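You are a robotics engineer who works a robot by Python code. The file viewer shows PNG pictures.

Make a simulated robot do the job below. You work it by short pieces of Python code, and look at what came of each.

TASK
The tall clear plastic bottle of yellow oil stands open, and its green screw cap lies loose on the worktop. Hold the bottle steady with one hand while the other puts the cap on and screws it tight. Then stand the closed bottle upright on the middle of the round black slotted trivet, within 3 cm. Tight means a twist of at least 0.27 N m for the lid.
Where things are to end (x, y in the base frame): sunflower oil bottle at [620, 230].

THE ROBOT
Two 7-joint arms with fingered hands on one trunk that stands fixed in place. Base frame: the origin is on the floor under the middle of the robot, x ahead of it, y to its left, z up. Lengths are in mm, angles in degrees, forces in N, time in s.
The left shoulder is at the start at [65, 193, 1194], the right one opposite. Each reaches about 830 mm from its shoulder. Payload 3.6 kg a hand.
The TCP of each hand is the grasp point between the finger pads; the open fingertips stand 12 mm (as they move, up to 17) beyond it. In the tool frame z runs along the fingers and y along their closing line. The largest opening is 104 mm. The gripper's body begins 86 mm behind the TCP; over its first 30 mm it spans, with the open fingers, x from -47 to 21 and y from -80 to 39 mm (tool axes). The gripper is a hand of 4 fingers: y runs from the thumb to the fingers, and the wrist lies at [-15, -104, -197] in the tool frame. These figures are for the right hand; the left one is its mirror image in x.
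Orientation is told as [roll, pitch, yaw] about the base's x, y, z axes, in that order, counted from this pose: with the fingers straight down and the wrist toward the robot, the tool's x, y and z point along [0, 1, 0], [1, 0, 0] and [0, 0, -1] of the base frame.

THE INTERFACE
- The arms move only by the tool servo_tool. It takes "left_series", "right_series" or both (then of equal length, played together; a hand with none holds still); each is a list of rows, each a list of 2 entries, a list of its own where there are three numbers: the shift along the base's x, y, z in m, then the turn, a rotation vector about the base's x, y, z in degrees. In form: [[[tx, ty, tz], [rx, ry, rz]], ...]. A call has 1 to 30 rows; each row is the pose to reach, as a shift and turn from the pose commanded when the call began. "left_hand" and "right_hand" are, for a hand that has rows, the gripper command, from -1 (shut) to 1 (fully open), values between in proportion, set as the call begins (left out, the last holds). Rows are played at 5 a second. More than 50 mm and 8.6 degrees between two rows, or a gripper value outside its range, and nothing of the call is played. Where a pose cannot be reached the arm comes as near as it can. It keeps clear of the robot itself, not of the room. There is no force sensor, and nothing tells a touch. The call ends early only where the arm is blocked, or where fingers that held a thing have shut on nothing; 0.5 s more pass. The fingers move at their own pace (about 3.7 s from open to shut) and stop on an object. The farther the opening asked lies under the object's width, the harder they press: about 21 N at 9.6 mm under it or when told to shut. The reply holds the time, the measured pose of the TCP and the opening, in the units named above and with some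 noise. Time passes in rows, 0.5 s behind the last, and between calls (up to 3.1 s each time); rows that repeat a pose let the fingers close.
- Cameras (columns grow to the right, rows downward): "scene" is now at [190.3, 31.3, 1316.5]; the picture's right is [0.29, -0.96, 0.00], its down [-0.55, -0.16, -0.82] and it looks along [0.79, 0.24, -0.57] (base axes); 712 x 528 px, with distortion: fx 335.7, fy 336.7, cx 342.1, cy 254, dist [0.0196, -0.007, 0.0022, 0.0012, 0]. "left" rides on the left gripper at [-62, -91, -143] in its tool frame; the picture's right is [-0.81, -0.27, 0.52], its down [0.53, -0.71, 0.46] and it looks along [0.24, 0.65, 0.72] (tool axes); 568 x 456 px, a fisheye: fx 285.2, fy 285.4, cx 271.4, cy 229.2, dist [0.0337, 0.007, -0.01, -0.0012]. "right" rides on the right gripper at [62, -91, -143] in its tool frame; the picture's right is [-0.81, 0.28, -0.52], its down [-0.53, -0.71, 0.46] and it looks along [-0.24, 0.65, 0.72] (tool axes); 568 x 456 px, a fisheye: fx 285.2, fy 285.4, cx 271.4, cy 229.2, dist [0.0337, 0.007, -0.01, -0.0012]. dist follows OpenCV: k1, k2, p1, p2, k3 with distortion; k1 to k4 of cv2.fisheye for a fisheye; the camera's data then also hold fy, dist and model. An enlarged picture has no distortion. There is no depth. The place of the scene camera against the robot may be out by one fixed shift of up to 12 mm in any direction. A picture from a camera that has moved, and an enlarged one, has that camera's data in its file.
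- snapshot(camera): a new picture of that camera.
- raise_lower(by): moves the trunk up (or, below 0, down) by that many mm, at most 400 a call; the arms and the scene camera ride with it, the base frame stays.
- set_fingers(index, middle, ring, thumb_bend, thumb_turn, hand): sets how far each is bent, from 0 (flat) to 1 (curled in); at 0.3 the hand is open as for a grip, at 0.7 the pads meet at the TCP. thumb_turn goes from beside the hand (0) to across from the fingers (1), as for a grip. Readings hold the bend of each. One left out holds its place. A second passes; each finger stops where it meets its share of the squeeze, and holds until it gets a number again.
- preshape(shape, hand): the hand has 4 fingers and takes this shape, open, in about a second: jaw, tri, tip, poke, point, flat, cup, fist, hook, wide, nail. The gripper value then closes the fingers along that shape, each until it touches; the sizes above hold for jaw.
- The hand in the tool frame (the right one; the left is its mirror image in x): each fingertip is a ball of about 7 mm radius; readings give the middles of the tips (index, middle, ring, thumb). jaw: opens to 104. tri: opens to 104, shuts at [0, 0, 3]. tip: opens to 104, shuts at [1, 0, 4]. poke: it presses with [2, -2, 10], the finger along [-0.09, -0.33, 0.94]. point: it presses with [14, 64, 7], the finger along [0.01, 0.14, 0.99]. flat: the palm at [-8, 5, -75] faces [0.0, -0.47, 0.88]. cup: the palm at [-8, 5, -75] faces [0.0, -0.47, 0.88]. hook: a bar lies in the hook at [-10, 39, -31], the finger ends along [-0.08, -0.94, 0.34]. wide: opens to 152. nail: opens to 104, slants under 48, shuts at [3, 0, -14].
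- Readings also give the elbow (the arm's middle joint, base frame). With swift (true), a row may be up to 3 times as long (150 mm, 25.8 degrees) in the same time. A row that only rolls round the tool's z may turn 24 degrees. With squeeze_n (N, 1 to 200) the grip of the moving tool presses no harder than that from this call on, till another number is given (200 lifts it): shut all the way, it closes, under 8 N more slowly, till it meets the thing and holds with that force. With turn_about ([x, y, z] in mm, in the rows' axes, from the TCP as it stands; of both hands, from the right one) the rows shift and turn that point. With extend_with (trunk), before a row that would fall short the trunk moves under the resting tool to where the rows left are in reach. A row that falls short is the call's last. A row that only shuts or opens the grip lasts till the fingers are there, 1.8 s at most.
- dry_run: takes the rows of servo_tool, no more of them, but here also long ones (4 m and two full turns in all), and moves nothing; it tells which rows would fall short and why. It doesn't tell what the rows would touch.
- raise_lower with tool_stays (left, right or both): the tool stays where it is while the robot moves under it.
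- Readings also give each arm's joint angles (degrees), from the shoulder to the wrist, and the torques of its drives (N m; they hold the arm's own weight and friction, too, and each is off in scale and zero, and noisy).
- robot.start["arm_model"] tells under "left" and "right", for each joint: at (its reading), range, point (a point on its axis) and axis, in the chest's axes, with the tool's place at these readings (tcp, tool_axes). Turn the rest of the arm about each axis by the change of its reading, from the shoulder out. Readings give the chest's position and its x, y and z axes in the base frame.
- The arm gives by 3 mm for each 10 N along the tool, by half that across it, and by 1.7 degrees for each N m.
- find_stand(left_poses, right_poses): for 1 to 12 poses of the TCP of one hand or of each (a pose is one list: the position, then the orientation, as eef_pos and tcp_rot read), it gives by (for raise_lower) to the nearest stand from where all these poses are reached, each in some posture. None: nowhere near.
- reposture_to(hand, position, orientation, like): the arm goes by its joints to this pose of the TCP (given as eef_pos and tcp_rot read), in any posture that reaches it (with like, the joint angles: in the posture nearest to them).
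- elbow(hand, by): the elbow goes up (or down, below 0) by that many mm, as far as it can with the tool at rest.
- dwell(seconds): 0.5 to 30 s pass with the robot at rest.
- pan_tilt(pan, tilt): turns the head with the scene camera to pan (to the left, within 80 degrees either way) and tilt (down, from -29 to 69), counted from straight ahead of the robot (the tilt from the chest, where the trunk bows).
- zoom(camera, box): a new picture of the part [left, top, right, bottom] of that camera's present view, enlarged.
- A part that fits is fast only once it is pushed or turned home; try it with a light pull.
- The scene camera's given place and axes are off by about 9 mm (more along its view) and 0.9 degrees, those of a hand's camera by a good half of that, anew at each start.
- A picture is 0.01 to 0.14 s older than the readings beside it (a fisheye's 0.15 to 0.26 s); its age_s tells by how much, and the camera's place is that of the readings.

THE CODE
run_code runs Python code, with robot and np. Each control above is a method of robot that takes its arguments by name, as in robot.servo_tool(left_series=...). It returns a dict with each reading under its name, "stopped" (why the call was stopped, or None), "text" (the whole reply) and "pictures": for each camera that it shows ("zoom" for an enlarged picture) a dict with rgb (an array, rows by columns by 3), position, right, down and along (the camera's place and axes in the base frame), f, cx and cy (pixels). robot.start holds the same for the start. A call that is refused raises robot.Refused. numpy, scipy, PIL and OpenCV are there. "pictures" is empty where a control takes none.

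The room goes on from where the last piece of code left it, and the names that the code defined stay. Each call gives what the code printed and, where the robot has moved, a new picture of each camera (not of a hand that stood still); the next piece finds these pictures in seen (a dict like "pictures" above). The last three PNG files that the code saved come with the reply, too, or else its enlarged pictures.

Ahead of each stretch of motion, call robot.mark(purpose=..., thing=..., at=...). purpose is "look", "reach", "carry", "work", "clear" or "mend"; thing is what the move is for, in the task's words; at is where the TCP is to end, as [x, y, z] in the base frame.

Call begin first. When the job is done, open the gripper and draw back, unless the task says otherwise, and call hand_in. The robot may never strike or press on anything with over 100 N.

Request:
begin()

```text
The code runs in /workdir/runs/start0.
t: 0.0
left_eef_pos: [390.6, 274.2, 1301.3]
left_tcp_rot: [-0.1, 0.0, 0.1]
left_gripper_width: 103.7
left_shape: jaw
left_bend: [0.3, 0.3, 0.3, 0.3, 0.97]
left_fingertips: [[-6.4, 57.9, 3.5], [11.4, 59.2, 3.3], [28.6, 60.5, 0.2], [-0.9, -59.4, 2.2]]
left_joint angles: [29.7, 122.3, 38.7, 111.0, 115.2, -81.6, 38.6]
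left_joint torques: [5.17, 8.48, 6.62, -4.99, -0.29, 0.66, 0.02]
left_elbow: [76.1, 447.0, 1378.6]
right_eef_pos: [351.7, -52.9, 1393.0]
right_tcp_rot: [0.0, 0.0, -0.1]
right_gripper_width: 103.8
right_shape: jaw
right_bend: [0.3, 0.3, 0.3, 0.3, 0.97]
right_fingertips: [[5.7, 57.5, 4.1], [-11.4, 59.0, 4.0], [-28.1, 58.8, 0.4], [0.3, -58.9, 2.3]]
right_joint angles: [166.5, 26.1, -69.5, 93.2, -74.9, 115.2, -107.3]
right_joint torques: [12.97, -0.41, 1.99, -5.03, -0.65, -0.21, 0.05]
right_elbow: [240.6, -304.0, 1427.5]
trunk travel left (down, up): [-426.0, 110.0]
chest position: [47.1, 0.3, 1202.5]
chest axes: [[0.8994, 0.0004, -0.4372], [-0.0004, 1.0, 0.0], [0.4372, 0.0002, 0.8994]]
head pan, tilt: [16.7, 34.9]
at 0 s; pictures: scene, right, left
```

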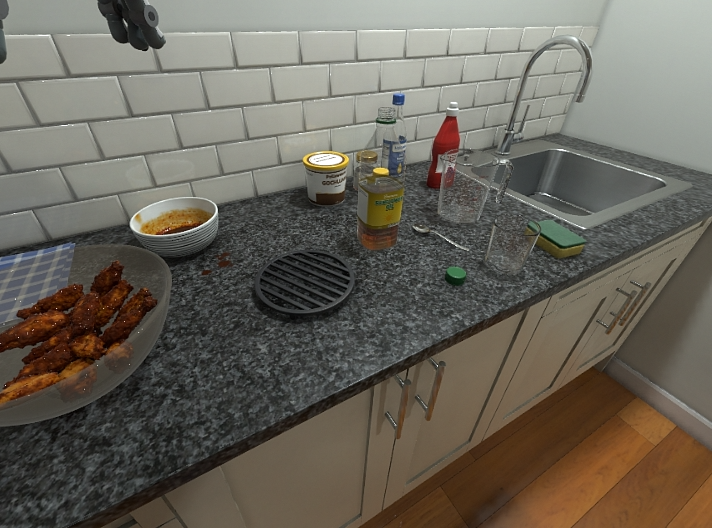

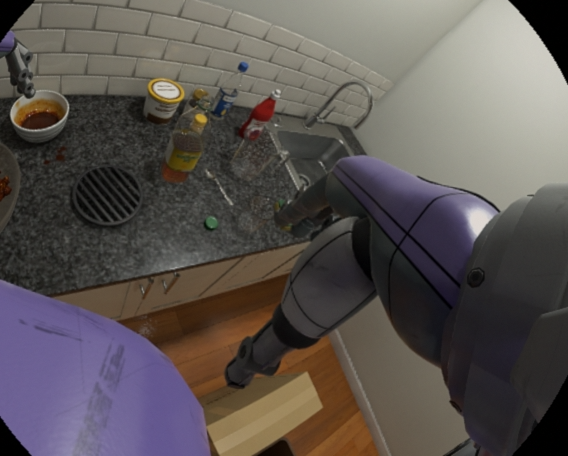

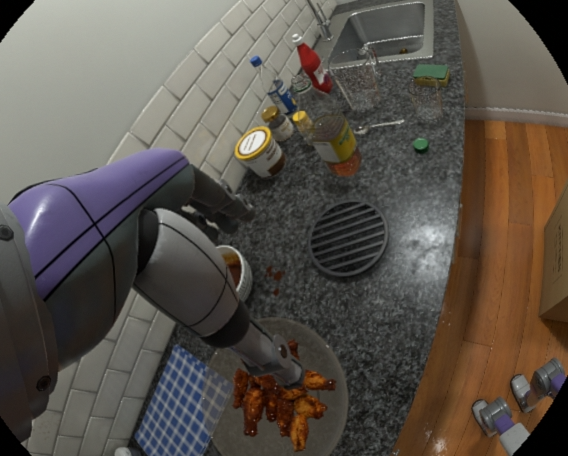

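```python
import json, cv2
from PIL import Image
S=robot.start
print(S.keys())
for k,p in S['pictures'].items():
    print(k,{a:b for a,b in p.items() if a!='rgb'})
print(json.dumps(S['arm_model'],default=lambda x: np.asarray(x).tolist()))
z1=robot.zoom(camera='scene',box=[310,90,470,270])
z2=robot.zoom(camera='scene',box=[400,210,520,300])
z3=robot.zoom(camera='scene',box=[240,230,370,330])
for z in (z1,z2,z3):
    print({a:b for a,b in z['pictures']['zoom'].items() if a!='rgb'}, z['pictures']['zoom']['rgb'].shape)
```

```text
dict_keys(['stopped', 'text', 't', 'left_eef_pos', 'left_tcp_rot', 'left_gripper_width', 'left_shape', 'left_bend', 'left_fingertips', 'left_joint angles', 'left_joint torques', 'left_elbow', 'right_eef_pos', 'right_tcp_rot', 'right_gripper_width', 'right_shape', 'right_bend', 'right_fingertips', 'right_joint angles', 'right_joint torques', 'right_elbow', 'trunk travel left (down, up)', 'chest position', 'chest axes', 'head pan, tilt', 'pictures', 'arm_model'])
scene {'position': array([ 190.3,   31.3, 1316.5]), 'right': array([ 0.2881, -0.9576,  0.    ]), 'down': array([-0.5479, -0.1648, -0.8201]), 'along': array([ 0.7854,  0.2362, -0.5722]), 'f': 335.7, 'cx': 342.1, 'cy': 254.0, 'fy': 336.7, 'dist': array([ 0.0196, -0.007 ,  0.0022,  0.0012,  0.    ]), 'model': 'radial', 'age_s': 0.041}
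right {'position': array([ 261.3,    9.2, 1538.9]), 'right': array([ 0.2762, -0.8099,  0.5174]), 'down': array([-0.7116, -0.5342, -0.4562]), 'along': array([ 0.646 , -0.2422, -0.7239]), 'f': 285.2, 'cx': 271.4, 'cy': 229.2, 'fy': 285.4, 'dist': array([ 0.0337,  0.007 , -0.01  , -0.0012]), 'model': 'fisheye', 'age_s': 0.245}
left {'position': array([ 298. ,  212.4, 1443.6]), 'right': array([-0.2731, -0.8113, -0.517 ]), 'down': array([-0.7139,  0.5311, -0.4564]), 'along': array([ 0.6448,  0.2444, -0.7242]), 'f': 285.2, 'cx': 271.4, 'cy': 229.2, 'fy': 285.4, 'dist': array([ 0.0337,  0.007 , -0.01  , -0.0012]), 'model': 'fisheye', 'age_s': 0.227}
{"left": {"at": [29.69, 122.31, 38.74, 111.02, 115.24, -81.58, 38.56], "range": [[-66.0, 170.0], [-23.0, 147.0], [-147.0, 147.0], [2.0, 144.0], [-164.0, 164.0], [-115.0, 115.0], [-172.0, 172.0]], "point": [[20.0, 124.6, 0.0], [20.0, 192.6, 0.0], [-4.8, 271.7, 43.4], [-50.5, 446.6, 169.5], [-8.9, 409.3, 248.4], [85.7, 288.8, 370.4], [134.7, 288.9, 345.4]], "axis": [[0.0, -1.0, 0.0], [0.8687, 0.0, 0.4954], [0.2647, -0.8452, -0.4643], [0.8702, 0.4169, -0.2627], [-0.4829, 0.6154, -0.623], [-0.2824, -0.7828, -0.5544], [-0.8907, -0.0006, 0.4546]], "slides": [false, false, false, false, false, false, false], "tcp": [266.0, 273.9, 238.8], "tool_axes": [[-0.0012, 1.0, -0.0009], [0.8991, 0.0014, 0.4377], [0.4377, -0.0003, -0.8991]]}, "right": {"at": [166.53, 26.13, -69.46, 93.2, -74.94, 115.16, -107.31], "range": [[-66.0, 170.0], [-23.0, 147.0], [-147.0, 147.0], [2.0, 144.0], [-164.0, 164.0], [-115.0, 115.0], [-172.0, 172.0]], "point": [[20.0, -124.6, 0.0], [20.0, -192.6, 0.0], [39.6, -233.8, 81.7], [78.1, -305.5, 286.5], [60.2, -237.3, 352.6], [9.9, -68.1, 437.5], [58.9, -68.1, 412.5]], "axis": [[0.0, -1.0, 0.0], [0.9725, 0.0, -0.233], [0.2092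, -0.4403, 0.8731], [-0.9466, -0.3151, 0.0679], [-0.2565, 0.864, 0.4333], [-0.4344, 0.2974, -0.8502], [0.8906, 0.0004, -0.4549]], "slides": [false, false, false, false, false, false, false], "tcp": [190.1, -53.0, 305.8], "tool_axes": [[-0.0004, 1.0, 0.0001], [0.8992, 0.0003, 0.4375], [0.4375, 0.0003, -0.8992]]}}
{'position': array([ 190.3,   31.3, 1316.5]), 'right': array([ 0.2881, -0.9576,  0.    ]), 'down': array([-0.5479, -0.1648, -0.8201]), 'along': array([ 0.7854,  0.2362, -0.5722]), 'f': 984.5, 'cx': 216.1, 'cy': 479.1, 'age_s': 0.041} (526, 712, 3)
{'position': array([ 190.3,   31.3, 1316.5]), 'right': array([ 0.2881, -0.9576,  0.    ]), 'down': array([-0.5479, -0.1648, -0.8201]), 'along': array([ 0.7854,  0.2362, -0.5722]), 'f': 1970.8, 'cx': -332.5, 'cy': 257.3, 'age_s': 0.041} (526, 712, 3)
{'position': array([ 190.3,   31.3, 1316.5]), 'right': array([ 0.2881, -0.9576,  0.    ]), 'down': array([-0.5479, -0.1648, -0.8201]), 'along': array([ 0.7854,  0.2362, -0.5722]), 'f': 1772.8, 'cx': 551.9, 'cy': 126.6, 'age_s': 0.041} (526, 712, 3)
at 0 s; pictures: 002_zoom.png, 003_zoom.png, 004_zoom.png
```

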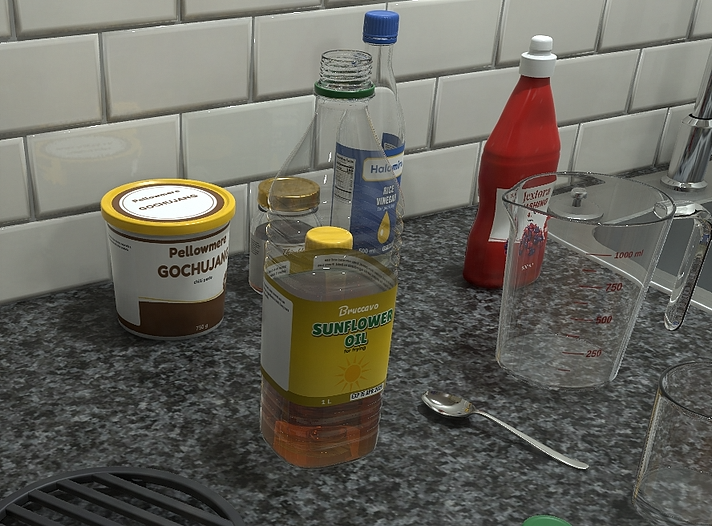

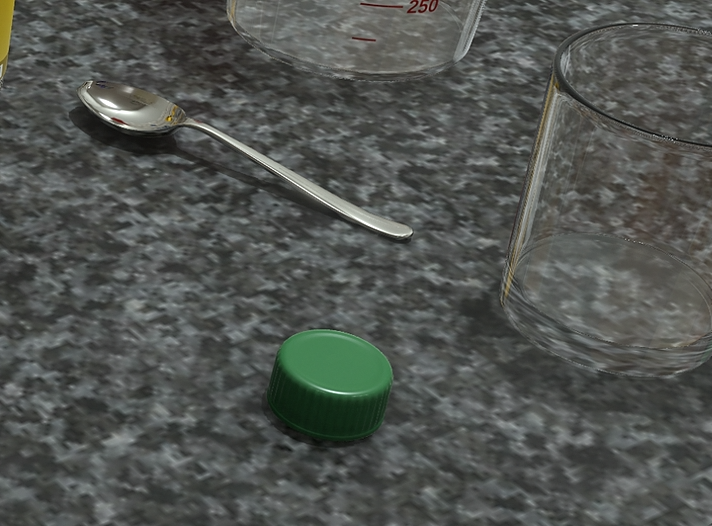

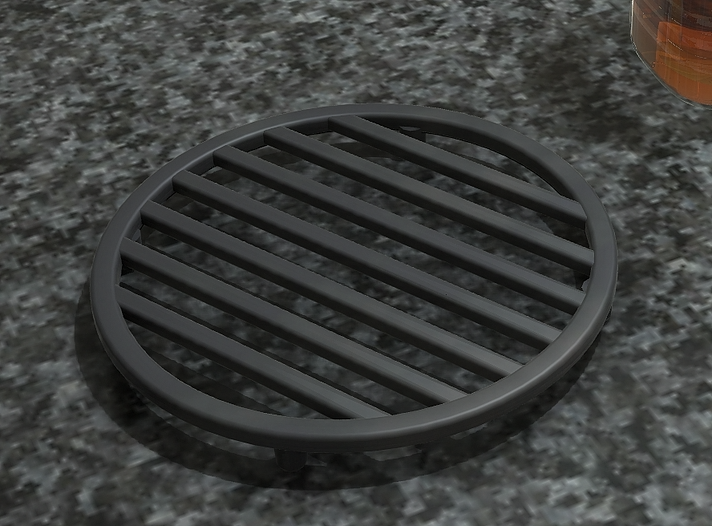

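```python
def Z(cam,box):
    p=robot.zoom(camera=cam,box=box)['pictures']['zoom']
    print(cam,box,{a:b for a,b in p.items() if a!='rgb'}, p['rgb'].shape)
    return p
zs1,zs2,zs3=[z['pictures']['zoom'] for z in (z1,z2,z3)]
zl1=Z('left',[270,60,440,190])
zr1=Z('right',[130,80,290,240])
zl2=Z('left',[290,190,410,290])
```

```text
left [270, 60, 440, 190] {'position': array([ 298. ,  212.4, 1443.6]), 'right': array([-0.2731, -0.8113, -0.517 ]), 'down': array([-0.7139,  0.5311, -0.4564]), 'along': array([ 0.6448,  0.2444, -0.7242]), 'f': 747.0, 'cx': 3.8, 'cy': 618.0, 'age_s': 0.227} (568, 568, 3)
right [130, 80, 290, 240] {'position': array([ 261.3,    9.2, 1538.9]), 'right': array([ 0.2762, -0.8099,  0.5174]), 'down': array([-0.7116, -0.5342, -0.4562]), 'along': array([ 0.646 , -0.2422, -0.7239]), 'f': 857.3, 'cx': 506.0, 'cy': 532.5, 'age_s': 0.245} (568, 568, 3)
left [290, 190, 410, 290] {'position': array([ 298. ,  212.4, 1443.6]), 'right': array([-0.2731, -0.8113, -0.517 ]), 'down': array([-0.7139,  0.5311, -0.4564]), 'along': array([ 0.6448,  0.2444, -0.7242]), 'f': 1219.0, 'cx': -79.7, 'cy': 232.6, 'age_s': 0.227} (568, 568, 3)
at 0 s; pictures: 005_zoom.png, 006_zoom.png, 007_zoom.png
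```

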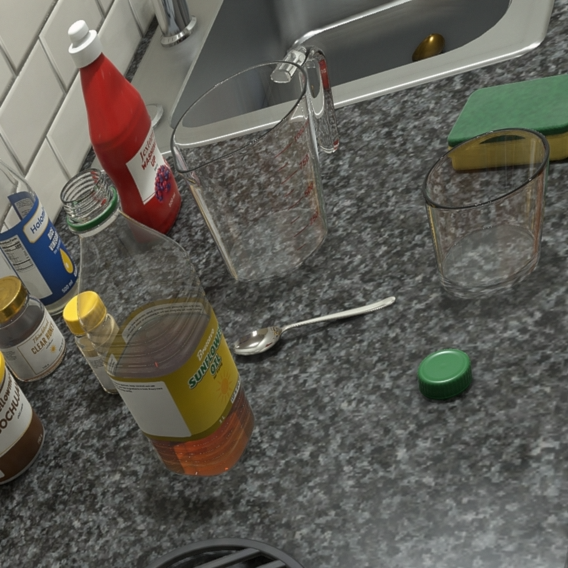

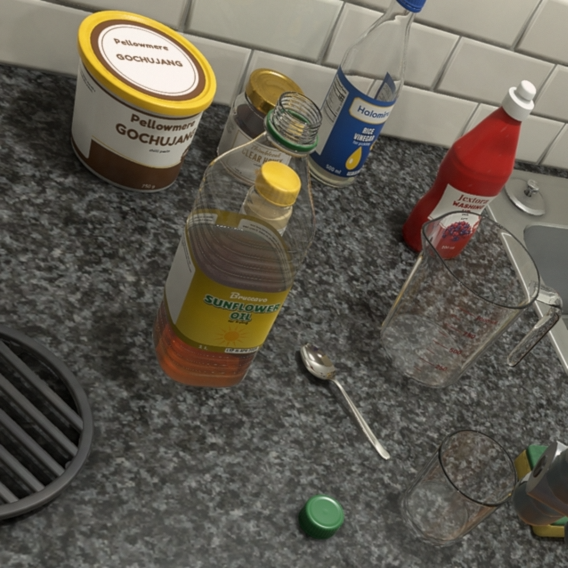

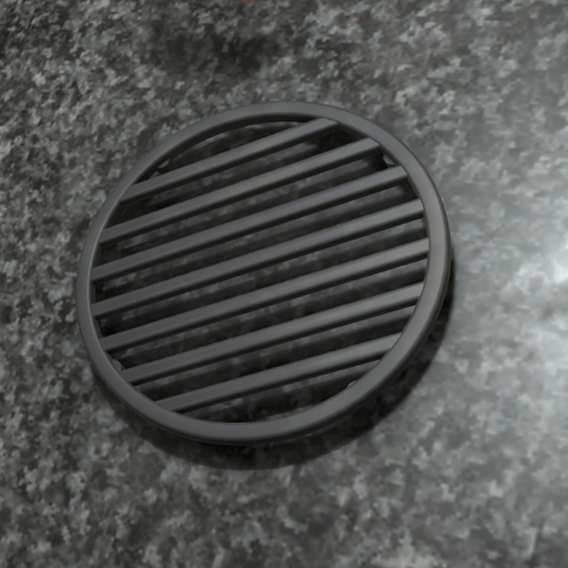

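```python
from scipy.spatial.transform import Rotation as Rot
from scipy.optimize import least_squares
np.set_printoptions(precision=2,suppress=True,linewidth=160)
def camR(p): return np.array([p['right'],p['down'],p['along']],float).T
def camdir(p,uv):
    u,v=uv
    K=np.array([[p['f'],0,p['cx']],[0,p.get('fy',p['f']),p['cy']],[0,0,1.]])
    pt=np.array([[[u,v]]],float)
    if p.get('model')=='fisheye': x,y=cv2.fisheye.undistortPoints(pt,K,np.array(p['dist'],float))[0,0]
    elif p.get('model')=='radial': x,y=cv2.undistortPoints(pt,K,np.array(p['dist'],float))[0,0]
    else: x,y=(u-p['cx'])/p['f'],(v-p['cy'])/p['f']
    d=np.array([x,y,1.]);return d/np.linalg.norm(d)
def ray(p,uv):
    d=camR(p)@camdir(p,uv); return np.array(p['position'],float),d/np.linalg.norm(d)
def proj(p,X):
    X=np.atleast_2d(np.array(X,float)); c=(X-p['position'])@np.linalg.inv(camR(p)).T
    K=np.array([[p['f'],0,p['cx']],[0,p.get('fy',p['f']),p['cy']],[0,0,1.]])
    if p.get('model')=='fisheye': return cv2.fisheye.projectPoints(c[None],np.zeros(3),np.zeros(3),K,np.array(p['dist'],float))[0][0]
    if p.get('model')=='radial': return cv2.projectPoints(c,np.zeros(3),np.zeros(3),K,np.array(p['dist'],float))[0][:,0]
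    return np.c_[c[:,0]/c[:,2]*p['f']+p['cx'],c[:,1]/c[:,2]*p['f']+p['cy']]
def tri(obs):
    A=np.zeros((3,3));b=np.zeros(3);rs=[ray(p,uv) for p,uv in obs]
    for o,d in rs:
        M=np.eye(3)-np.outer(d,d);A+=M;b+=M@o
    X=np.linalg.solve(A,b)
    return X,np.array([np.linalg.norm(np.cross(X-o,d)) for o,d in rs])
def onz(p,uv,z):
    o,d=ray(p,uv);return o+d*(z-o[2])/d[2]
pts={
'cap':[(zs2,(334,361)),(zl1,(445,366)),(zr1,(323.5,513))],
'mouth':[(zs1,(346.5,57)),(zl1,(85,188)),(zr1,(298.5,109))],
'spoon_end':[(zs2,(412,233)),(zl1,(395,298)),(zr1,(388,458))],
'spoon_tip':[(zs2,(79,87)),(zl1,(234,350)),(zr1,(304,346))],
'redtop':[(zs1,(541.5,39)),(zl1,(77,26)),(zr1,(527,87))],
'yellowcap':[(zs1,(329,234)),(zl1,(82,306)),(zr1,(280,178))],
'goch':[(zs1,(168,201)),(zr1,(148,57))],
'honey':[(zs1,(289,187)),(zr1,(276,88))],
'trivet':[(zs3,(357,251)),(zl2,(262,272))],
}
for k,o in pts.items(): print(k,*tri(o))
```

```text
cap [709.4  -28.54 939.22] [2.85 5.77 8.41]
mouth [ 794.66  135.73 1188.56] [2.5  5.65 6.42]
spoon_end [817.55 -55.74 922.43] [2.5  6.13 8.45]
spoon_tip [872.59  68.65 930.14] [ 3.14  7.19 10.12]
redtop [1134.86   26.29 1143.25] [0.9  9.01 9.37]
yellowcap [ 937.86  163.07 1025.53] [2.69 7.92 9.69]
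goch [ 924.75  291.57 1046.36] [1.03 1.03]
honey [1017.23  212.88 1035.83] [1.14 1.14]
trivet [610.36 229.02 942.89] [4.09 4.09]
at 0 s; pictures: none, as the robot has not moved
```

```python
def Zq(cam,box): return robot.zoom(camera=cam,box=box)['pictures']['zoom']
def ortho(p,z,x0=450,x1=1150,y0=-250,y1=550,s=1.0):
    xs=np.arange(x1,x0,-s);ys=np.arange(y1,y0,-s)
    Y,X=np.meshgrid(ys,xs)
    P=np.c_[X.ravel(),Y.ravel(),np.full(X.size,z)]
    uv=proj(p,P).astype(np.float32)
    uv[((P-p['position'])@p['along'])<=1]=-10
    return cv2.remap(p['rgb'],uv[:,0].reshape(X.shape),uv[:,1].reshape(X.shape),cv2.INTER_CUBIC)
V0={'scene':[Zq('scene',b) for b in ([100,200,340,380],[300,170,560,360],[100,330,380,520],[420,130,680,320])],
    'left':[Zq('left',b) for b in ([230,150,390,310],[330,150,470,300],[320,80,470,200],[320,270,470,420])],
    'right':[Zq('right',b) for b in ([20,120,160,260],[120,150,290,290],[150,100,290,220],[20,200,170,310])]}
ims=[]
for c in V0:
    o=None
    for p in V0[c]:
        a=ortho(p,915)
        o=a if o is None else np.where((o.sum(2)==0)[...,None],a,o)
    Image.fromarray(o).save(f'o_{c}.png')
```

```text
at 0 s; pictures: o_scene.png, o_left.png, o_right.png
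```

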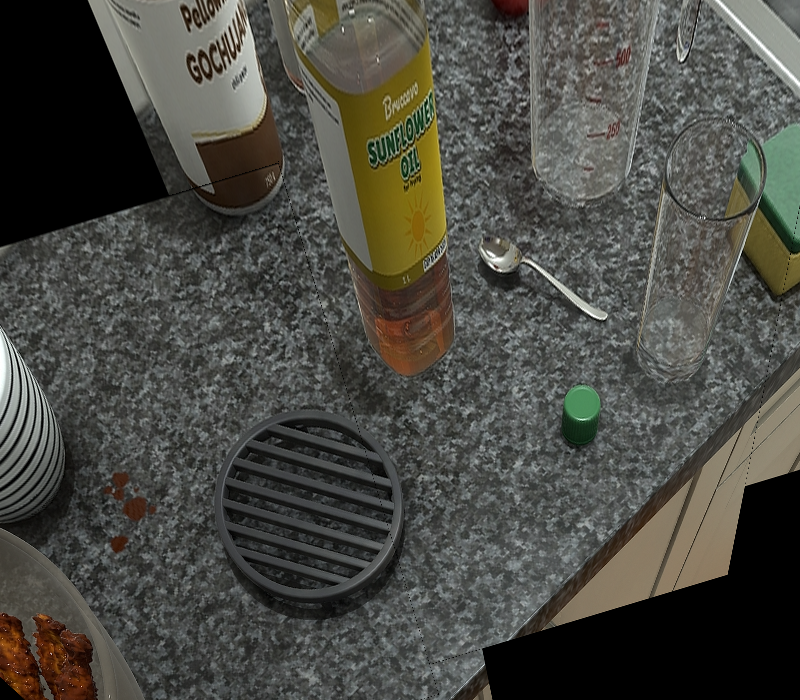

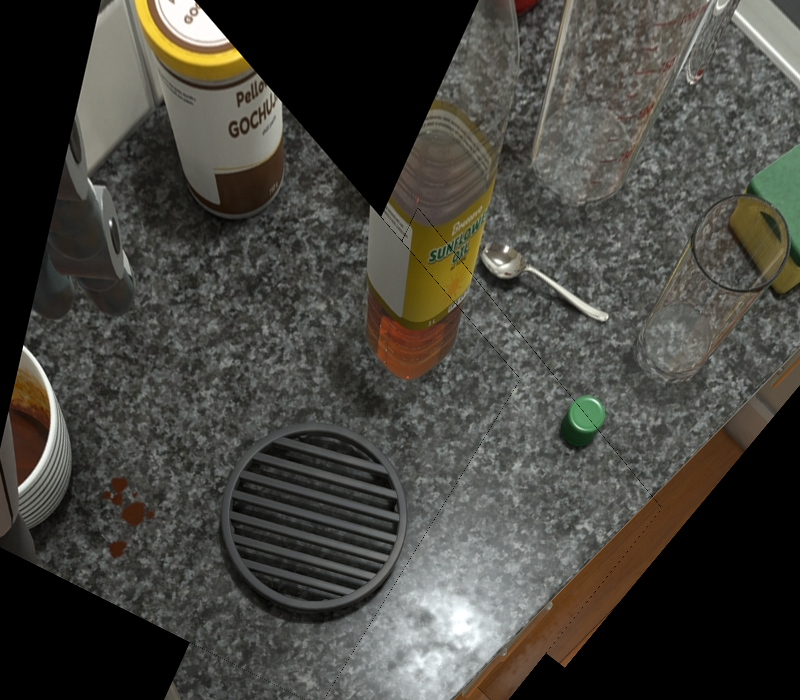

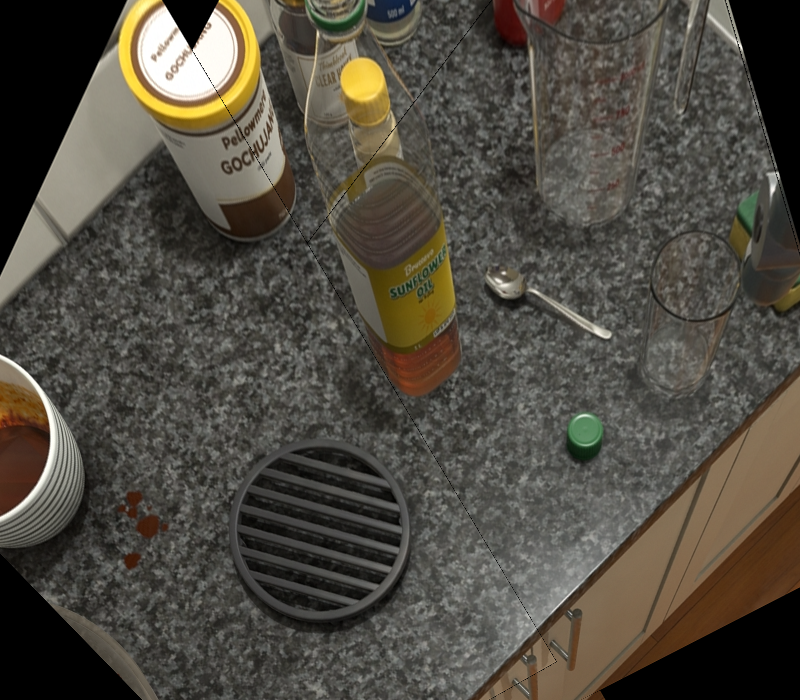

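```python
CAL={c:np.zeros(6) for c in ('scene','left','right')}
def cor(p,c,cal=None):
    v=(CAL if cal is None else cal)[c];R=camR(p)
    U,_,Vt=np.linalg.svd(R);R=U@Vt
    R2=R@Rot.from_rotvec(np.radians(v[3:])).as_matrix()
    q=dict(p);q['position']=p['position']+R@v[:3];q['right'],q['down'],q['along']=R2.T;return q
def rays(p,uv):
    uv=np.asarray(uv,float)
    K=np.array([[p['f'],0,p['cx']],[0,p.get('fy',p['f']),p['cy']],[0,0,1.]])
    if p.get('model')=='fisheye': n=cv2.fisheye.undistortPoints(uv[None],K,np.array(p['dist'],float))[0]
    elif p.get('model')=='radial': n=cv2.undistortPoints(uv[:,None],K,np.array(p['dist'],float))[:,0]
    else: n=(uv-[p['cx'],p['cy']])/p['f']
    d=np.c_[n,np.ones(len(n))]@camR(p).T
    return d/np.linalg.norm(d,axis=1)[:,None]
def onzs(p,uv,z):
    d=rays(p,uv);o=p['position'];return o+d*((z-o[2])/d[:,2])[:,None]
def prep(p,z):
    o=ortho(p,z);g=cv2.cvtColor(o,cv2.COLOR_RGB2GRAY).astype(np.float32)
    m=cv2.erode((o.sum(2)>0).astype(np.uint8),np.ones((5,5)))
    return cv2.GaussianBlur(g,(0,0),1.2)-cv2.GaussianBlur(g,(0,0),6),m
def match(pa,ca,pb,cb,z,w=18,sr=35,step=30,thr=0.75):
    qa,qb=cor(pa,ca),cor(pb,cb)
    A,ma=prep(qa,z);B,mb=prep(qb,z);out=[]
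    for r in range(w+sr,A.shape[0]-w-sr,step):
        for c in range(w+sr,A.shape[1]-w-sr,step):
            if not ma[r-w:r+w+1,c-w:c+w+1].all() or not mb[r,c]: continue
            T=A[r-w:r+w+1,c-w:c+w+1]
            s=cv2.matchTemplate(B[r-w-sr:r+w+sr+1,c-w-sr:c+w+sr+1],T,cv2.TM_CCOEFF_NORMED)
            _,mx,_,(j,i)=cv2.minMaxLoc(s)
            if mx<thr or min(i,j)==0 or max(i,j)==2*sr: continue
            di=0.5*(s[i-1,j]-s[i+1,j])/(s[i-1,j]-2*mx+s[i+1,j]);dj=0.5*(s[i,j-1]-s[i,j+1])/(s[i,j-1]-2*mx+s[i,j+1])
            out.append([1150-r,550-c,1150-(r+i+di-sr),550-(c+j+dj-sr)])
    if len(out)<8: return None
    out=np.array(out)
    H,inl=cv2.findHomography(out[:,:2],out[:,2:],cv2.RANSAC,0.7)
    out=out[inl[:,0]>0]
    if len(out)<8: return None
    zz=np.full(len(out),z)
    return (pa,ca,proj(qa,np.c_[out[:,:2],zz]),pb,cb,proj(qb,np.c_[out[:,2:],zz]))
M=[]
for ca,cb in (('scene','left'),('scene','right'),('left','right')):
    for pa in V0[ca]:
        for pb in V0[cb]:
            m=match(pa,ca,pb,cb,918)
            if m: M.append(m);print(ca,cb,len(m[2]),end='; ')
camof=lambda p: 'scene' if any(p is q for q in (zs1,zs2,zs3)) else ('left' if any(p is q for q in (zl1,zl2)) else 'right')
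def unpack(x): return {'scene':x[:6],'left':x[6:12],'right':x[12:18]},x[18]
def res(x):
    cal,z=unpack(x);r=[]
    for pa,ca,ua,pb,cb,ub in M:
        r.append((onzs(cor(pa,ca,cal),ua,z)-onzs(cor(pb,cb,cal),ub,z))[:,:2].ravel()/0.7)
    for k in ('cap','mouth','redtop','yellowcap'):
        r.append(tri([(cor(p,camof(p),cal),uv) for p,uv in pts[k]])[1]/1.0)
    r.append(x[:18]/np.array([7,7,9,.55,.55,.55]+[3,3,4,.3,.3,.3]*2))
    return np.concatenate(r)
sol=least_squares(res,np.r_[np.zeros(18),918],loss='soft_l1',f_scale=2)
CAL,ZT=unpack(sol.x);print(CAL,ZT,np.median(abs(sol.fun))*.7)
print(np.sqrt(np.diag(np.linalg.inv(sol.jac.T@sol.jac))))
for k,o in pts.items(): print(k,*tri([(cor(p,camof(p)),uv) for p,uv in o]))
```

```text
scene left 71; scene left 36; scene left 47; scene left 89; scene left 49; scene right 89; scene right 19; scene right 29; scene right 124; scene right 82; scene right 24; scene right 53; scene right 35; left right 88; left right 28; left right 21; left right 24; left right 8; left right 43; left right 23; left right 19; left right 104; left right 73; left right 13; {'scene': array([ -9.2 , -16.59,  -5.63,  -0.41,   0.21,  -0.26]), 'left': array([14.55, -4.12, -5.39, -0.35,  0.36,  0.04]), 'right': array([-13.6 ,  -2.27,   1.46,   0.28,  -0.07,   0.11])} 977.5472674359413 0.06528499362411821
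[ 4.61  6.39  3.15  0.05  0.18  0.13  4.82  3.4   3.95  0.13  0.12  0.16  6.8   3.    3.43  0.13  0.13  0.16 20.37]
cap [656.33 -13.81 995.67] [0.08 0.26 0.34]
mouth [ 731.83  132.64 1217.33] [0.35 1.06 1.17]
spoon_end [752.62 -38.1  980.3 ] [0.35 0.15 0.29]
spoon_tip [802.25  72.53 986.18] [0.78 0.25 0.98]
redtop [1037.52   35.12 1174.98] [0.46 0.54 0.42]
yellowcap [ 861.22  156.86 1070.43] [0.28 0.32 0.24]
goch [ 883.1   286.46 1073.58] [0.89 0.89]
honey [ 969.09  212.34 1064.22] [1.21 1.21]
trivet [ 561.13  211.6  1002.27] [1.9 1.9]
at 0 s; pictures: none, as the robot has not moved
```

```python
def angres(qa,ua,qb,ub,z):
    P=onzs(qa,ua,z);d=P-qb['position'];d/=np.linalg.norm(d,axis=1)[:,None]
    return (d-rays(qb,ub)).ravel()
def trires(obs):
    X,_=tri(obs);r=[]
    for p,uv in obs:
        o,d=ray(p,uv);e=X-o;r.append(e/np.linalg.norm(e)-d)
    return np.concatenate(r)
def res(x):
    cal,z=unpack(x);r=[]
    for pa,ca,ua,pb,cb,ub in M:
        r.append(angres(cor(pa,ca,cal),ua,cor(pb,cb,cal),ub,z)/0.0007)
    for k in ('cap','mouth','redtop','yellowcap'):
        r.append(trires([(cor(p,camof(p),cal),uv) for p,uv in pts[k]])/0.001)
    r.append(x[:18]/np.array([7,7,9,.55,.55,.55]+[3,3,4,.3,.3,.3]*2))
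    return np.concatenate(r)
sol=least_squares(res,np.r_[np.zeros(18),918],loss='soft_l1',f_scale=2)
CAL,ZT=unpack(sol.x);print(CAL,ZT,np.median(abs(sol.fun))*.7)
print(np.sqrt(np.diag(np.linalg.inv(sol.jac.T@sol.jac))))
for k,o in pts.items(): print(k,*tri([(cor(p,camof(p)),uv) for p,uv in o]))
zn=Z('scene',[345,85,435,175])
zb=Z('scene',[335,170,425,260])
```

```text
{'scene': array([-4.68,  2.62, -4.42, -0.39,  0.25, -0.22]), 'left': array([ 2.66, -0.19,  2.66, -0.32,  0.36,  0.1 ]), 'right': array([ 0.41, -2.13, -3.13,  0.29, -0.06,  0.17])} 912.6418961452458 0.05974165277899956
[ 2.32  4.05  2.86  0.04  0.18  0.12  2.76  2.33  3.24  0.12  0.11  0.16  2.73  2.3   2.9   0.12  0.12  0.16 10.57]
cap [711.39 -28.99 933.25] [0.09 0.3  0.39]
mouth [ 797.29  137.26 1185.23] [0.35 1.18 1.3 ]
spoon_end [820.82 -56.68 915.78] [0.4  0.17 0.33]
spoon_tip [877.42  68.99 922.47] [0.89 0.28 1.11]
redtop [1144.75   26.13 1137.12] [0.52 0.62 0.45]
yellowcap [ 944.55  164.73 1018.26] [0.3  0.35 0.28]
goch [ 969.71  312.09 1021.82] [1.01 1.01]
honey [1067.39  227.73 1011.17] [1.36 1.36]
trivet [603.47 227.29 940.77] [2.15 2.15]
scene [345, 85, 435, 175] {'position': array([ 190.3,   31.3, 1316.5]), 'right': array([ 0.29, -0.96,  0.  ]), 'down': array([-0.55, -0.16, -0.82]), 'along': array([ 0.79,  0.24, -0.57]), 'f': 1970.8, 'cx': 75.7, 'cy': 987.7, 'age_s': 0.041} (526, 712, 3)
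scene [335, 170, 425, 260] {'position': array([ 190.3,   31.3, 1316.5]), 'right': array([ 0.29, -0.96,  0.  ]), 'down': array([-0.55, -0.16, -0.82]), 'along': array([ 0.79,  0.24, -0.57]), 'f': 1967.2, 'cx': 134.4, 'cy': 491.0, 'age_s': 0.041} (526, 712, 3)
at 0 s; pictures: 020_zoom.png, 021_zoom.png
```

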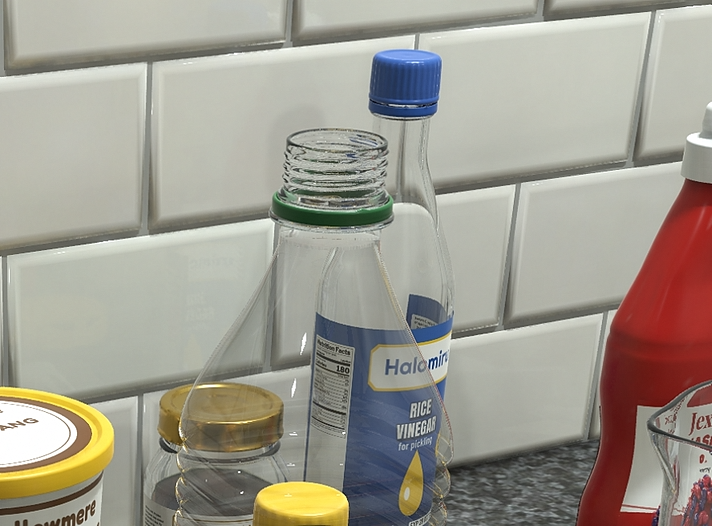

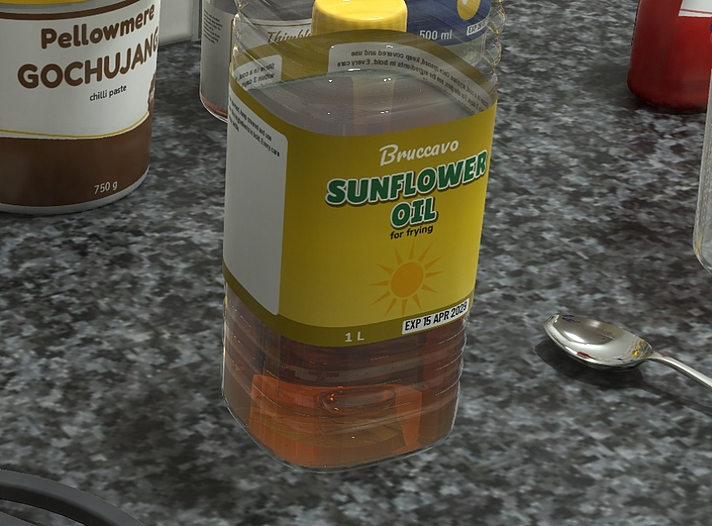

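```python
def fitcircle(obs,x0):
    def r(x):
        return np.concatenate([np.linalg.norm(onzs(p,uv,x[2])[:,:2]-x[:2],axis=1)-x[3] for p,uv in obs])
    s=least_squares(r,x0);return s.x,np.abs(s.fun).max()
tr_s=[(91,285),(140,186),(250,123),(385,102),(500,125),(590,185),(618,255),(585,345),(480,408),(320,437),(200,415),(120,360)]
tr_l=[(77,290),(100,210),(180,130),(290,100),(380,126),(440,195),(451,255),(420,335),(340,410),(240,441),(150,420),(95,362)]
print(fitcircle([(cor(zs3,'scene'),tr_s),(cor(zl2,'left'),tr_l)],[620,230,930,85]))
cp=[(277,355),(292,336),(325,329),(360,338),(391,370),(378,389),(345,395),(300,384)]
P=onzs(cor(zs2,'scene'),cp,933);print(P.mean(0),np.linalg.norm(P[:,:2]-[711.4,-29],axis=1))
print(onz(cor(zs2,'scene'),(322,441),913),onz(cor(zs2,'scene'),(267,400),914),onz(cor(zs2,'scene'),(382,420),914))
zl3=Z('left',[295,105,375,185]);zr3=Z('right',[145,110,225,190])
def sheet(ims,name):
    Image.fromarray(np.hstack(ims)).save(name)
for z in (1040,):
    sheet([ortho(cor(p,c),z,730,870,70,210,0.3) for p,c in ((zb,'scene'),(zl3,'left'),(zr3,'right'))],'a.png')
Image.fromarray(np.hstack([zl3['rgb'],zr3['rgb']])).save('b.png')
```

```text
(array([617.61, 231.58, 930.32,  89.19]), np.float64(1.581966792140605))
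[711.47 -28.77 933.  ] [17.44 16.5  17.13 17.05 17.21 16.68 16.47 17.61]
[696.14 -29.55 913.  ] [710.61 -11.87 914.  ] [711.07 -47.41 914.  ]
left [295, 105, 375, 185] {'position': array([ 298. ,  212.4, 1443.6]), 'right': array([-0.27, -0.81, -0.52]), 'down': array([-0.71,  0.53, -0.46]), 'along': array([ 0.64,  0.24, -0.72]), 'f': 1743.9, 'cx': -140.1, 'cy': 840.5, 'age_s': 0.227} (568, 568, 3)
right [145, 110, 225, 190] {'position': array([ 261.3,    9.2, 1538.9]), 'right': array([ 0.28, -0.81,  0.52]), 'down': array([-0.71, -0.53, -0.46]), 'along': array([ 0.65, -0.24, -0.72]), 'f': 1697.4, 'cx': 847.7, 'cy': 801.4, 'age_s': 0.245} (568, 568, 3)
at 0 s; pictures: a.png, b.png
```

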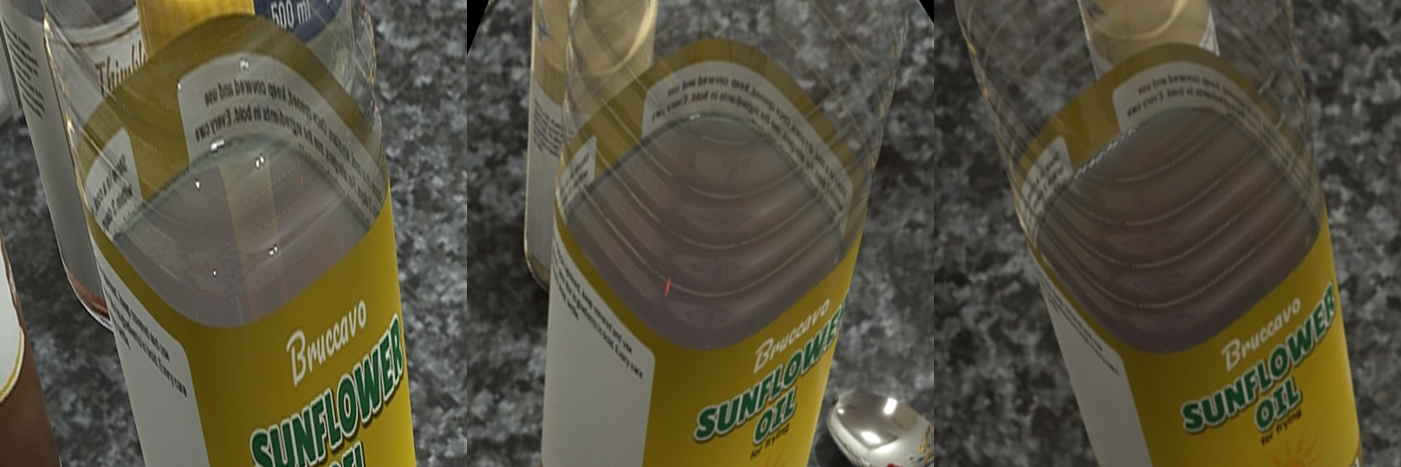

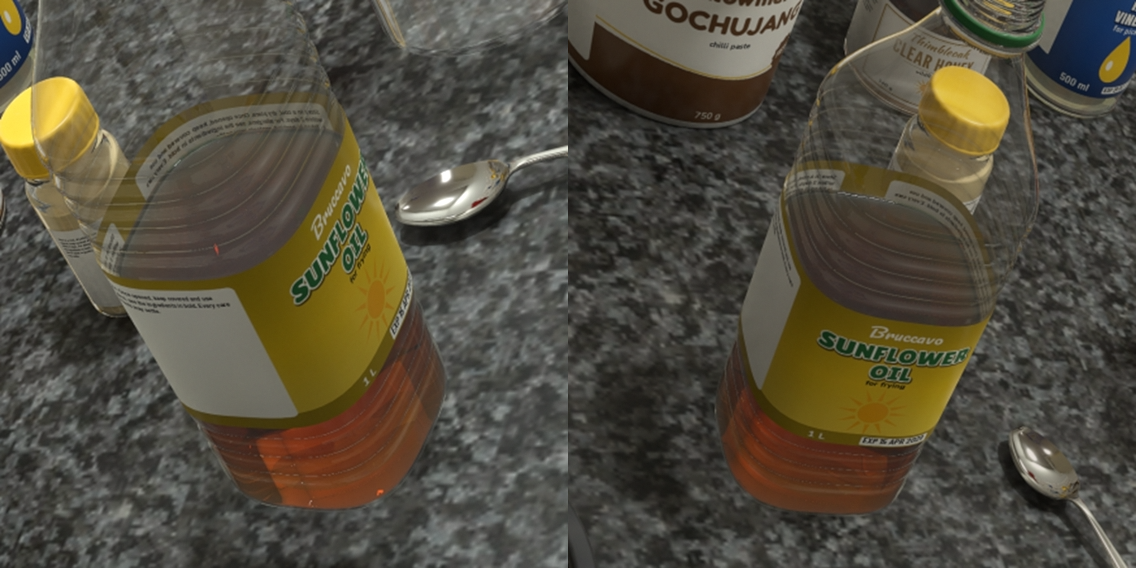

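```python
# label top edge points from the ortho sheet (z=1040)
def back(p,c,pp,off):
    pp=np.array(pp,float);X=np.c_[870-pp[:,1]*.3,210-(pp[:,0]-off)*.3,np.full(len(pp),1040.)]
    q=cor(p,c);return q,proj(q,X)
ob=[back(zb,'scene',[(250,13),(190,33),(130,75),(80,140),(90,205),(135,272),(180,315),(220,328),(290,302),(350,255),(385,200),(350,90),(300,35)],0),
    back(zl3,'left',[(720,37),(660,58),(600,103),(558,165),(565,225),(610,295),(655,338),(700,350),(770,320),(830,272),(860,215),(835,125),(780,60)],467),
    back(zr3,'right',[(1185,44),(1130,60),(1070,103),(1020,165),(1030,230),(1075,298),(1120,340),(1160,353),(1230,328),(1295,277),(1326,220),(1240,65)],934)]
def rr(x):
    r=[]
    for q,uv in ob:
        P=onzs(q,uv,x[2])[:,:2]-x[:2];a=np.radians(x[3]);u=P@[np.cos(a),np.sin(a)];v=P@[-np.sin(a),np.cos(a)]
        r.append(((abs(u/x[4])**x[6]+abs(v/x[5])**x[6])**(1/x[6])-1)*40)
    return np.concatenate(r)
s=least_squares(rr,[797,137,1050,35,40,40,3.5]);print(s.x,abs(s.fun).max())
q=cor(zn,'scene')
def atvert(q,uv,xy):
    o,d=ray(q,uv);t=((np.array(xy)-o[:2])@d[:2])/(d[:2]@d[:2]);X=o+d*t
    return X[2], np.cross(d[:2]/np.linalg.norm(d[:2]),X[:2]-xy)
for n,uv in dict(mouthL=(286,139),mouthR=(388,146),ringL=(273,197),ringR=(393,205),flL=(269,213),flR=(394,220),shL=(180,410),shR=(450,430)).items(): print(n,atvert(q,uv,s.x[:2]))
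print('glass rim',tri([(cor(zl1,'left'),(487,168)),(cor(zr1,'right'),(478,467))]))
print('jug rim',tri([(cor(zl1,'left'),(242,110)),(cor(zr1,'right'),(487,260)),(cor(zs1,'scene'),(595,197))]))
s0=cor(S['pictures']['scene'],'scene');r0=cor(S['pictures']['right'],'right');l0=cor(S['pictures']['left'],'left')
print('bowl',tri([(s0,(173,215)),(r0,(39,111))]))
for uv in [(171,275),(150,252),(110,244),(160,310),(100,360),(0,400)]: print('bigbowl',onz(s0,uv,1000))
print(onz(l0,(348,400),1000),onz(l0,(275,318),1000))
```

```text
[ 803.94  137.57 1046.37   36.66   40.88   41.19    2.98] 1.6761367334256727
mouthL (np.float64(1184.4512298414772), array(15.52))
mouthR (np.float64(1183.4677079321193), array(-14.73))
ringL (np.float64(1167.9065571654228), array(18.33))
ringR (np.float64(1166.88367465594), array(-17.82))
flL (np.float64(1163.2440989069985), array(19.25))
flR (np.float64(1162.5813862848086), array(-18.54))
shL (np.float64(1102.1049360613958), array(44.06))
shR (np.float64(1099.7635537051715), array(-42.49))
glass rim (array([ 787.9 , -119.56, 1007.66]), array([0.46, 0.46]))
jug rim (array([ 969.08,  -32.05, 1062.42]), array([1.  , 1.49, 0.63]))
bowl (array([658.65, 525.39, 989.2 ]), array([2.35, 2.35]))
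bigbowl [ 487.04  389.56 1000.  ]
bigbowl [ 527.09  462.84 1000.  ]
bigbowl [ 527.04  543.85 1000.  ]
bigbowl [ 421.95  353.44 1000.  ]
bigbowl [ 338.12  361.87 1000.  ]
bigbowl [ 272.24  416.92 1000.  ]
[ 320.92  341.93 1000.  ] [ 501.86  411.67 1000.  ]
at 0 s; pictures: none, as the robot has not moved
```

```python
R0=np.array([[0,1,0],[1,0,0],[0,0,-1.]]).T
def rpy2R(r): return Rot.from_euler('xyz',r,degrees=True).as_matrix()@R0
def R2rpy(R): return Rot.from_matrix(R@R0.T).as_euler('xyz',degrees=True)
def Rz(a): return Rot.from_euler('z',a,degrees=True).as_matrix()
def sideR(yaw,tilt=0):
    a=np.radians(yaw);t=np.radians(tilt)
    z=np.array([np.cos(a)*np.cos(t),np.sin(a)*np.cos(t),-np.sin(t)]);y=np.array([-np.sin(a),np.cos(a),0]);return np.c_[np.cross(y,z),y,z]
def fs(**k):
    try:
        r=robot.find_stand(**k);return r['text'][:200]
    except Exception as e: return str(e)
print(R2rpy(sideR(-53.3)))
print(fs(left_poses=[[803,137,1020,*R2rpy(sideR(-53.3,5)).tolist()]]))
for yaw in (-30,0,30,60): print('cap',yaw,fs(right_poses=[[711,-29,927,0,0,yaw]]))
for xy in ([803,137],[700,80],[650,50],[600,50]):
    for yaw in (-60,-20,25,70,110):
        print(xy,yaw,fs(right_poses=[[*xy,1180,0,0,yaw]]))
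```

```text
[-90.    0.   36.7]
by: -300.0
cap -30 by: -100.0
cap 0 by: -100.0
cap 30 by: -100.0
cap 60 by: None
[803, 137] -60 by: None
[803, 137] -20 by: None
[803, 137] 25 by: None
[803, 137] 70 by: None
[803, 137] 110 by: None
[700, 80] -60 by: None
[700, 80] -20 by: None
[700, 80] 25 by: None
[700, 80] 70 by: None
[700, 80] 110 by: None
[650, 50] -60 by: None
[650, 50] -20 by: None
[650, 50] 25 by: 0.0
[650, 50] 70 by: None
[650, 50] 110 by: None
[600, 50] -60 by: None
[600, 50] -20 by: 0.0
[600, 50] 25 by: 0.0
[600, 50] 70 by: 0.0
[600, 50] 110 by: None
at 0 s; pictures: scene
```

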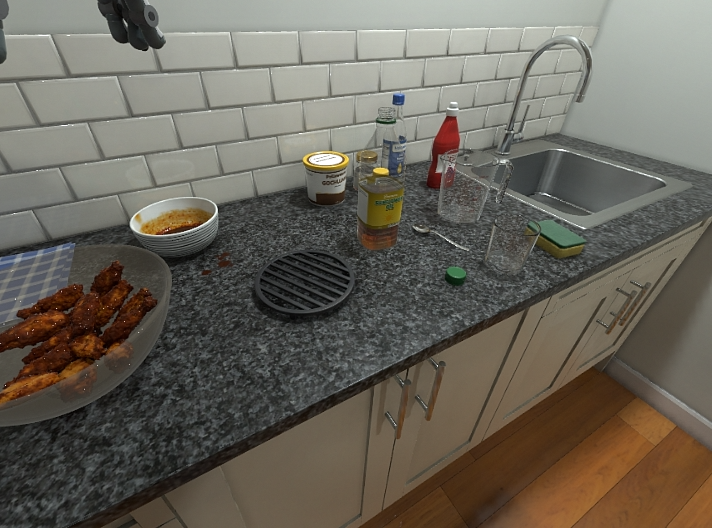

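```python
AM=S['arm_model']
def chest(r): return np.array(r['chest position'],float),np.array(r['chest axes'],float).T
def rodr(a,t):
    K=np.array([[0,-a[2],a[1]],[a[2],0,-a[0]],[-a[1],a[0],0]]);return np.eye(3)+np.sin(t)*K+(1-np.cos(t))*K@K
AMn={h:{k:np.array(v,float) for k,v in AM[h].items()} for h in AM}
def fk(h,q,ch):
    m=AMn[h];R=ch[1].copy();t=ch[0].copy();P=[];A=[]
    for i in range(7):
        a=m['axis'][i]/np.linalg.norm(m['axis'][i]);p=m['point'][i]
        P.append(R@p+t);A.append(R@a)
        Ri=rodr(a,np.radians(q[i]-m['at'][i]));t=t+R@(p-Ri@p);R=R@Ri
    return R@m['tcp']+t,R@m['tool_axes'].T,np.array(P),np.array(A)
ch0=chest(S)
for h in ('left','right'):
    p,R,P,A=fk(h,S[h+'_joint angles'],ch0);print(p,R2rpy(R));print(P);print(np.linalg.norm(P[3]-P[1]),np.linalg.norm(P[5]-P[3]),R.T@(P[5]-p),R.T@(P[6]-p),R.T@A[6])
    for e in (2,10,20,30,40):
        q=np.array(S[h+'_joint angles'],float);q[3]=e;P=fk(h,q,ch0)[2];print(e,np.linalg.norm(P[5]-P[1]),end=';')
def ik(h,p,R,ch,q0,w=0.01):
    rg=AMn[h]['range']
    def r(q):
        pp,RR,_,_=fk(h,q,ch);return np.r_[pp-p,np.degrees(Rot.from_matrix(RR@R.T).as_rotvec())*5,(q-q0)*w]
    s=least_squares(r,np.clip(q0,rg[:,0]+2.1,rg[:,1]-2.1),bounds=(rg[:,0]+2,rg[:,1]-2),max_nfev=60);return s.x,np.linalg.norm(s.fun[:6])
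print()
for d in (0,15,30):
  for z in (1000,1030,1060):
    for tilt in (0,10):
        R=sideR(-53.3,tilt);p=np.array([803,137,z])+R[:,2]*d
        w=p+R@[15,-104,-197]
        print(d,z,tilt,np.linalg.norm(w-[65,193,1194]).round(),fs(left_poses=[[*p.tolist(),*R2rpy(R).tolist()]]))
```

```text
[ 390.74  274.69 1300.93] [-0.03 -0.03  0.19]
[[  65.04  124.91 1193.76]
 [  65.01  192.91 1193.76]
 [  61.64  272.02 1243.62]
 [  75.59  446.95 1376.97]
 [ 147.55  409.75 1429.74]
 [ 286.11  289.42 1498.13]
 [ 319.25  289.58 1454.21]]
313.39973458812693 289.5040058327079 [  14.99 -104.49 -197.26] [  15.06  -71.38 -153.33] [ 0.  -0.6 -0.8]
2 601.0079603797794;10 602.8791843883744;20 601.0945903676552;30 594.7424630101042;40 583.8712829778218;[ 351.82  -52.56 1393.98] [-0.06  0.07  0.02]
[[  65.14 -124.29 1193.76]
 [  65.17 -192.29 1193.76]
 [ 118.58 -233.42 1258.66]
 [ 242.9  -304.95 1425.98]
 [ 255.74 -236.69 1493.19]
 [ 247.66  -67.42 1591.41]
 [ 280.72  -67.47 1547.45]]
313.38094462044563 289.50521907172697 [ -15.02 -104.43 -197.28] [ -15.04  -71.3  -153.36] [0.  0.6 0.8]
2 600.9806965998071;10 602.8582905076031;20 601.0817387111196;30 594.7376922128839;40 583.87458060582;
0 1000 0 578.0 by: -300.0
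0 1000 10 566.0 by: -300.0
0 1030 0 567.0 by: -300.0
0 1030 10 558.0 by: -300.0
0 1060 0 559.0 by: -300.0
0 1060 10 551.0 by: -200.0
15 1000 0 585.0 by: -300.0
15 1000 10 575.0 by: -300.0
15 1030 0 575.0 by: -300.0
15 1030 10 566.0 by: -300.0
15 1060 0 566.0 by: -300.0
15 1060 10 559.0 by: -200.0
30 1000 0 593.0 by: -300.0
30 1000 10 583.0 by: -300.0
30 1030 0 583.0 by: -300.0
30 1030 10 575.0 by: -300.0
30 1060 0 575.0 by: -300.0
30 1060 10 568.0 by: -200.0
at 0 s; pictures: scene
```

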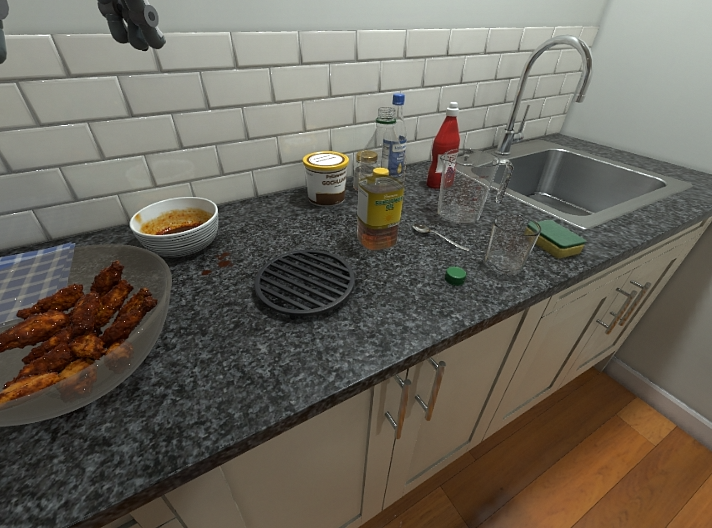

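```python
CMD={h:(np.array(S[h+'_eef_pos'],float),rpy2R([0,0,0])) for h in ('left','right')}
def rows_from(h,poses,base=None):
    p0,Rr=base or CMD[h]
    return [[((np.array(p)-p0)/1000).tolist(),np.degrees(Rot.from_matrix(R@Rr.T).as_rotvec()).tolist()] for p,R in poses]
def dry(**k):
    try: return robot.dry_run(**{h+'_series':rows_from(h,v) for h,v in k.items()})['text']
    except Exception as e: return 'REF '+str(e)
for tilt in (0,10):
    R=sideR(-53.3,tilt);g=np.array([803,137,1030.])+R[:,2]*15
    print(tilt,dry(left=[(g-R[:,2]*130+[0,0,30],R),(g,R)]))
for yaw in (0,20,40):
    print(yaw,dry(right=[([690,-29,1030],rpy2R([0,0,yaw])),([711,-29,927],rpy2R([0,0,yaw]))]))
```

```text
0 left hand would fall short: row 2 (row 2: joint 1, 2 at its end (1 is at the shoulder); short by 54.0 mm and 0.0 degrees; another posture of the arm reaches the last pose; with extend_with the robot looks for a place from which the rows are in reach)
left fingertips at the last pose, as now bent (base frame): [[860.0, 157.0, 1036.0], [861.0, 157.0, 1019.0], [860.0, 161.0, 1002.0], [766.0, 88.0, 1030.0]]
10 left hand would fall short: row 2 (row 2: joint 1, 2 at its end (1 is at the shoulder); short by 36.0 mm and 0.0 degrees; another posture of the arm reaches the last pose; with extend_with the robot looks for a place from which the rows are in reach)
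left fingertips at the last pose, as now bent (base frame): [[860.0, 156.0, 1033.0], [860.0, 159.0, 1016.0], [857.0, 165.0, 1000.0], [765.0, 88.0, 1027.0]]
0 every row is in reach
right fingertips at the last pose, as now bent (base frame): [[769.0, -23.0, 926.0], [770.0, -40.0, 925.0], [770.0, -57.0, 929.0], [652.0, -29.0, 927.0]]
20 every row is in reach
right fingertips at the last pose, as now bent (base frame): [[763.0, -4.0, 926.0], [770.0, -19.0, 925.0], [776.0, -35.0, 929.0], [655.0, -49.0, 927.0]]
40 right hand would fall short: row 1, 2 (row 1: joint 7 at its end (1 is at the shoulder); short by 35.0 mm and 3.0 degrees; another posture of the arm reaches the last pose; with extend_with the robot looks for a place from which the rows are in reach)
right fingertips at the last pose, as now bent (base frame): [[751.0, 13.0, 926.0], [763.0, 0.0, 925.0], [774.0, -13.0, 929.0], [665.0, -67.0, 927.0]]
at 0 s; pictures: scene
```

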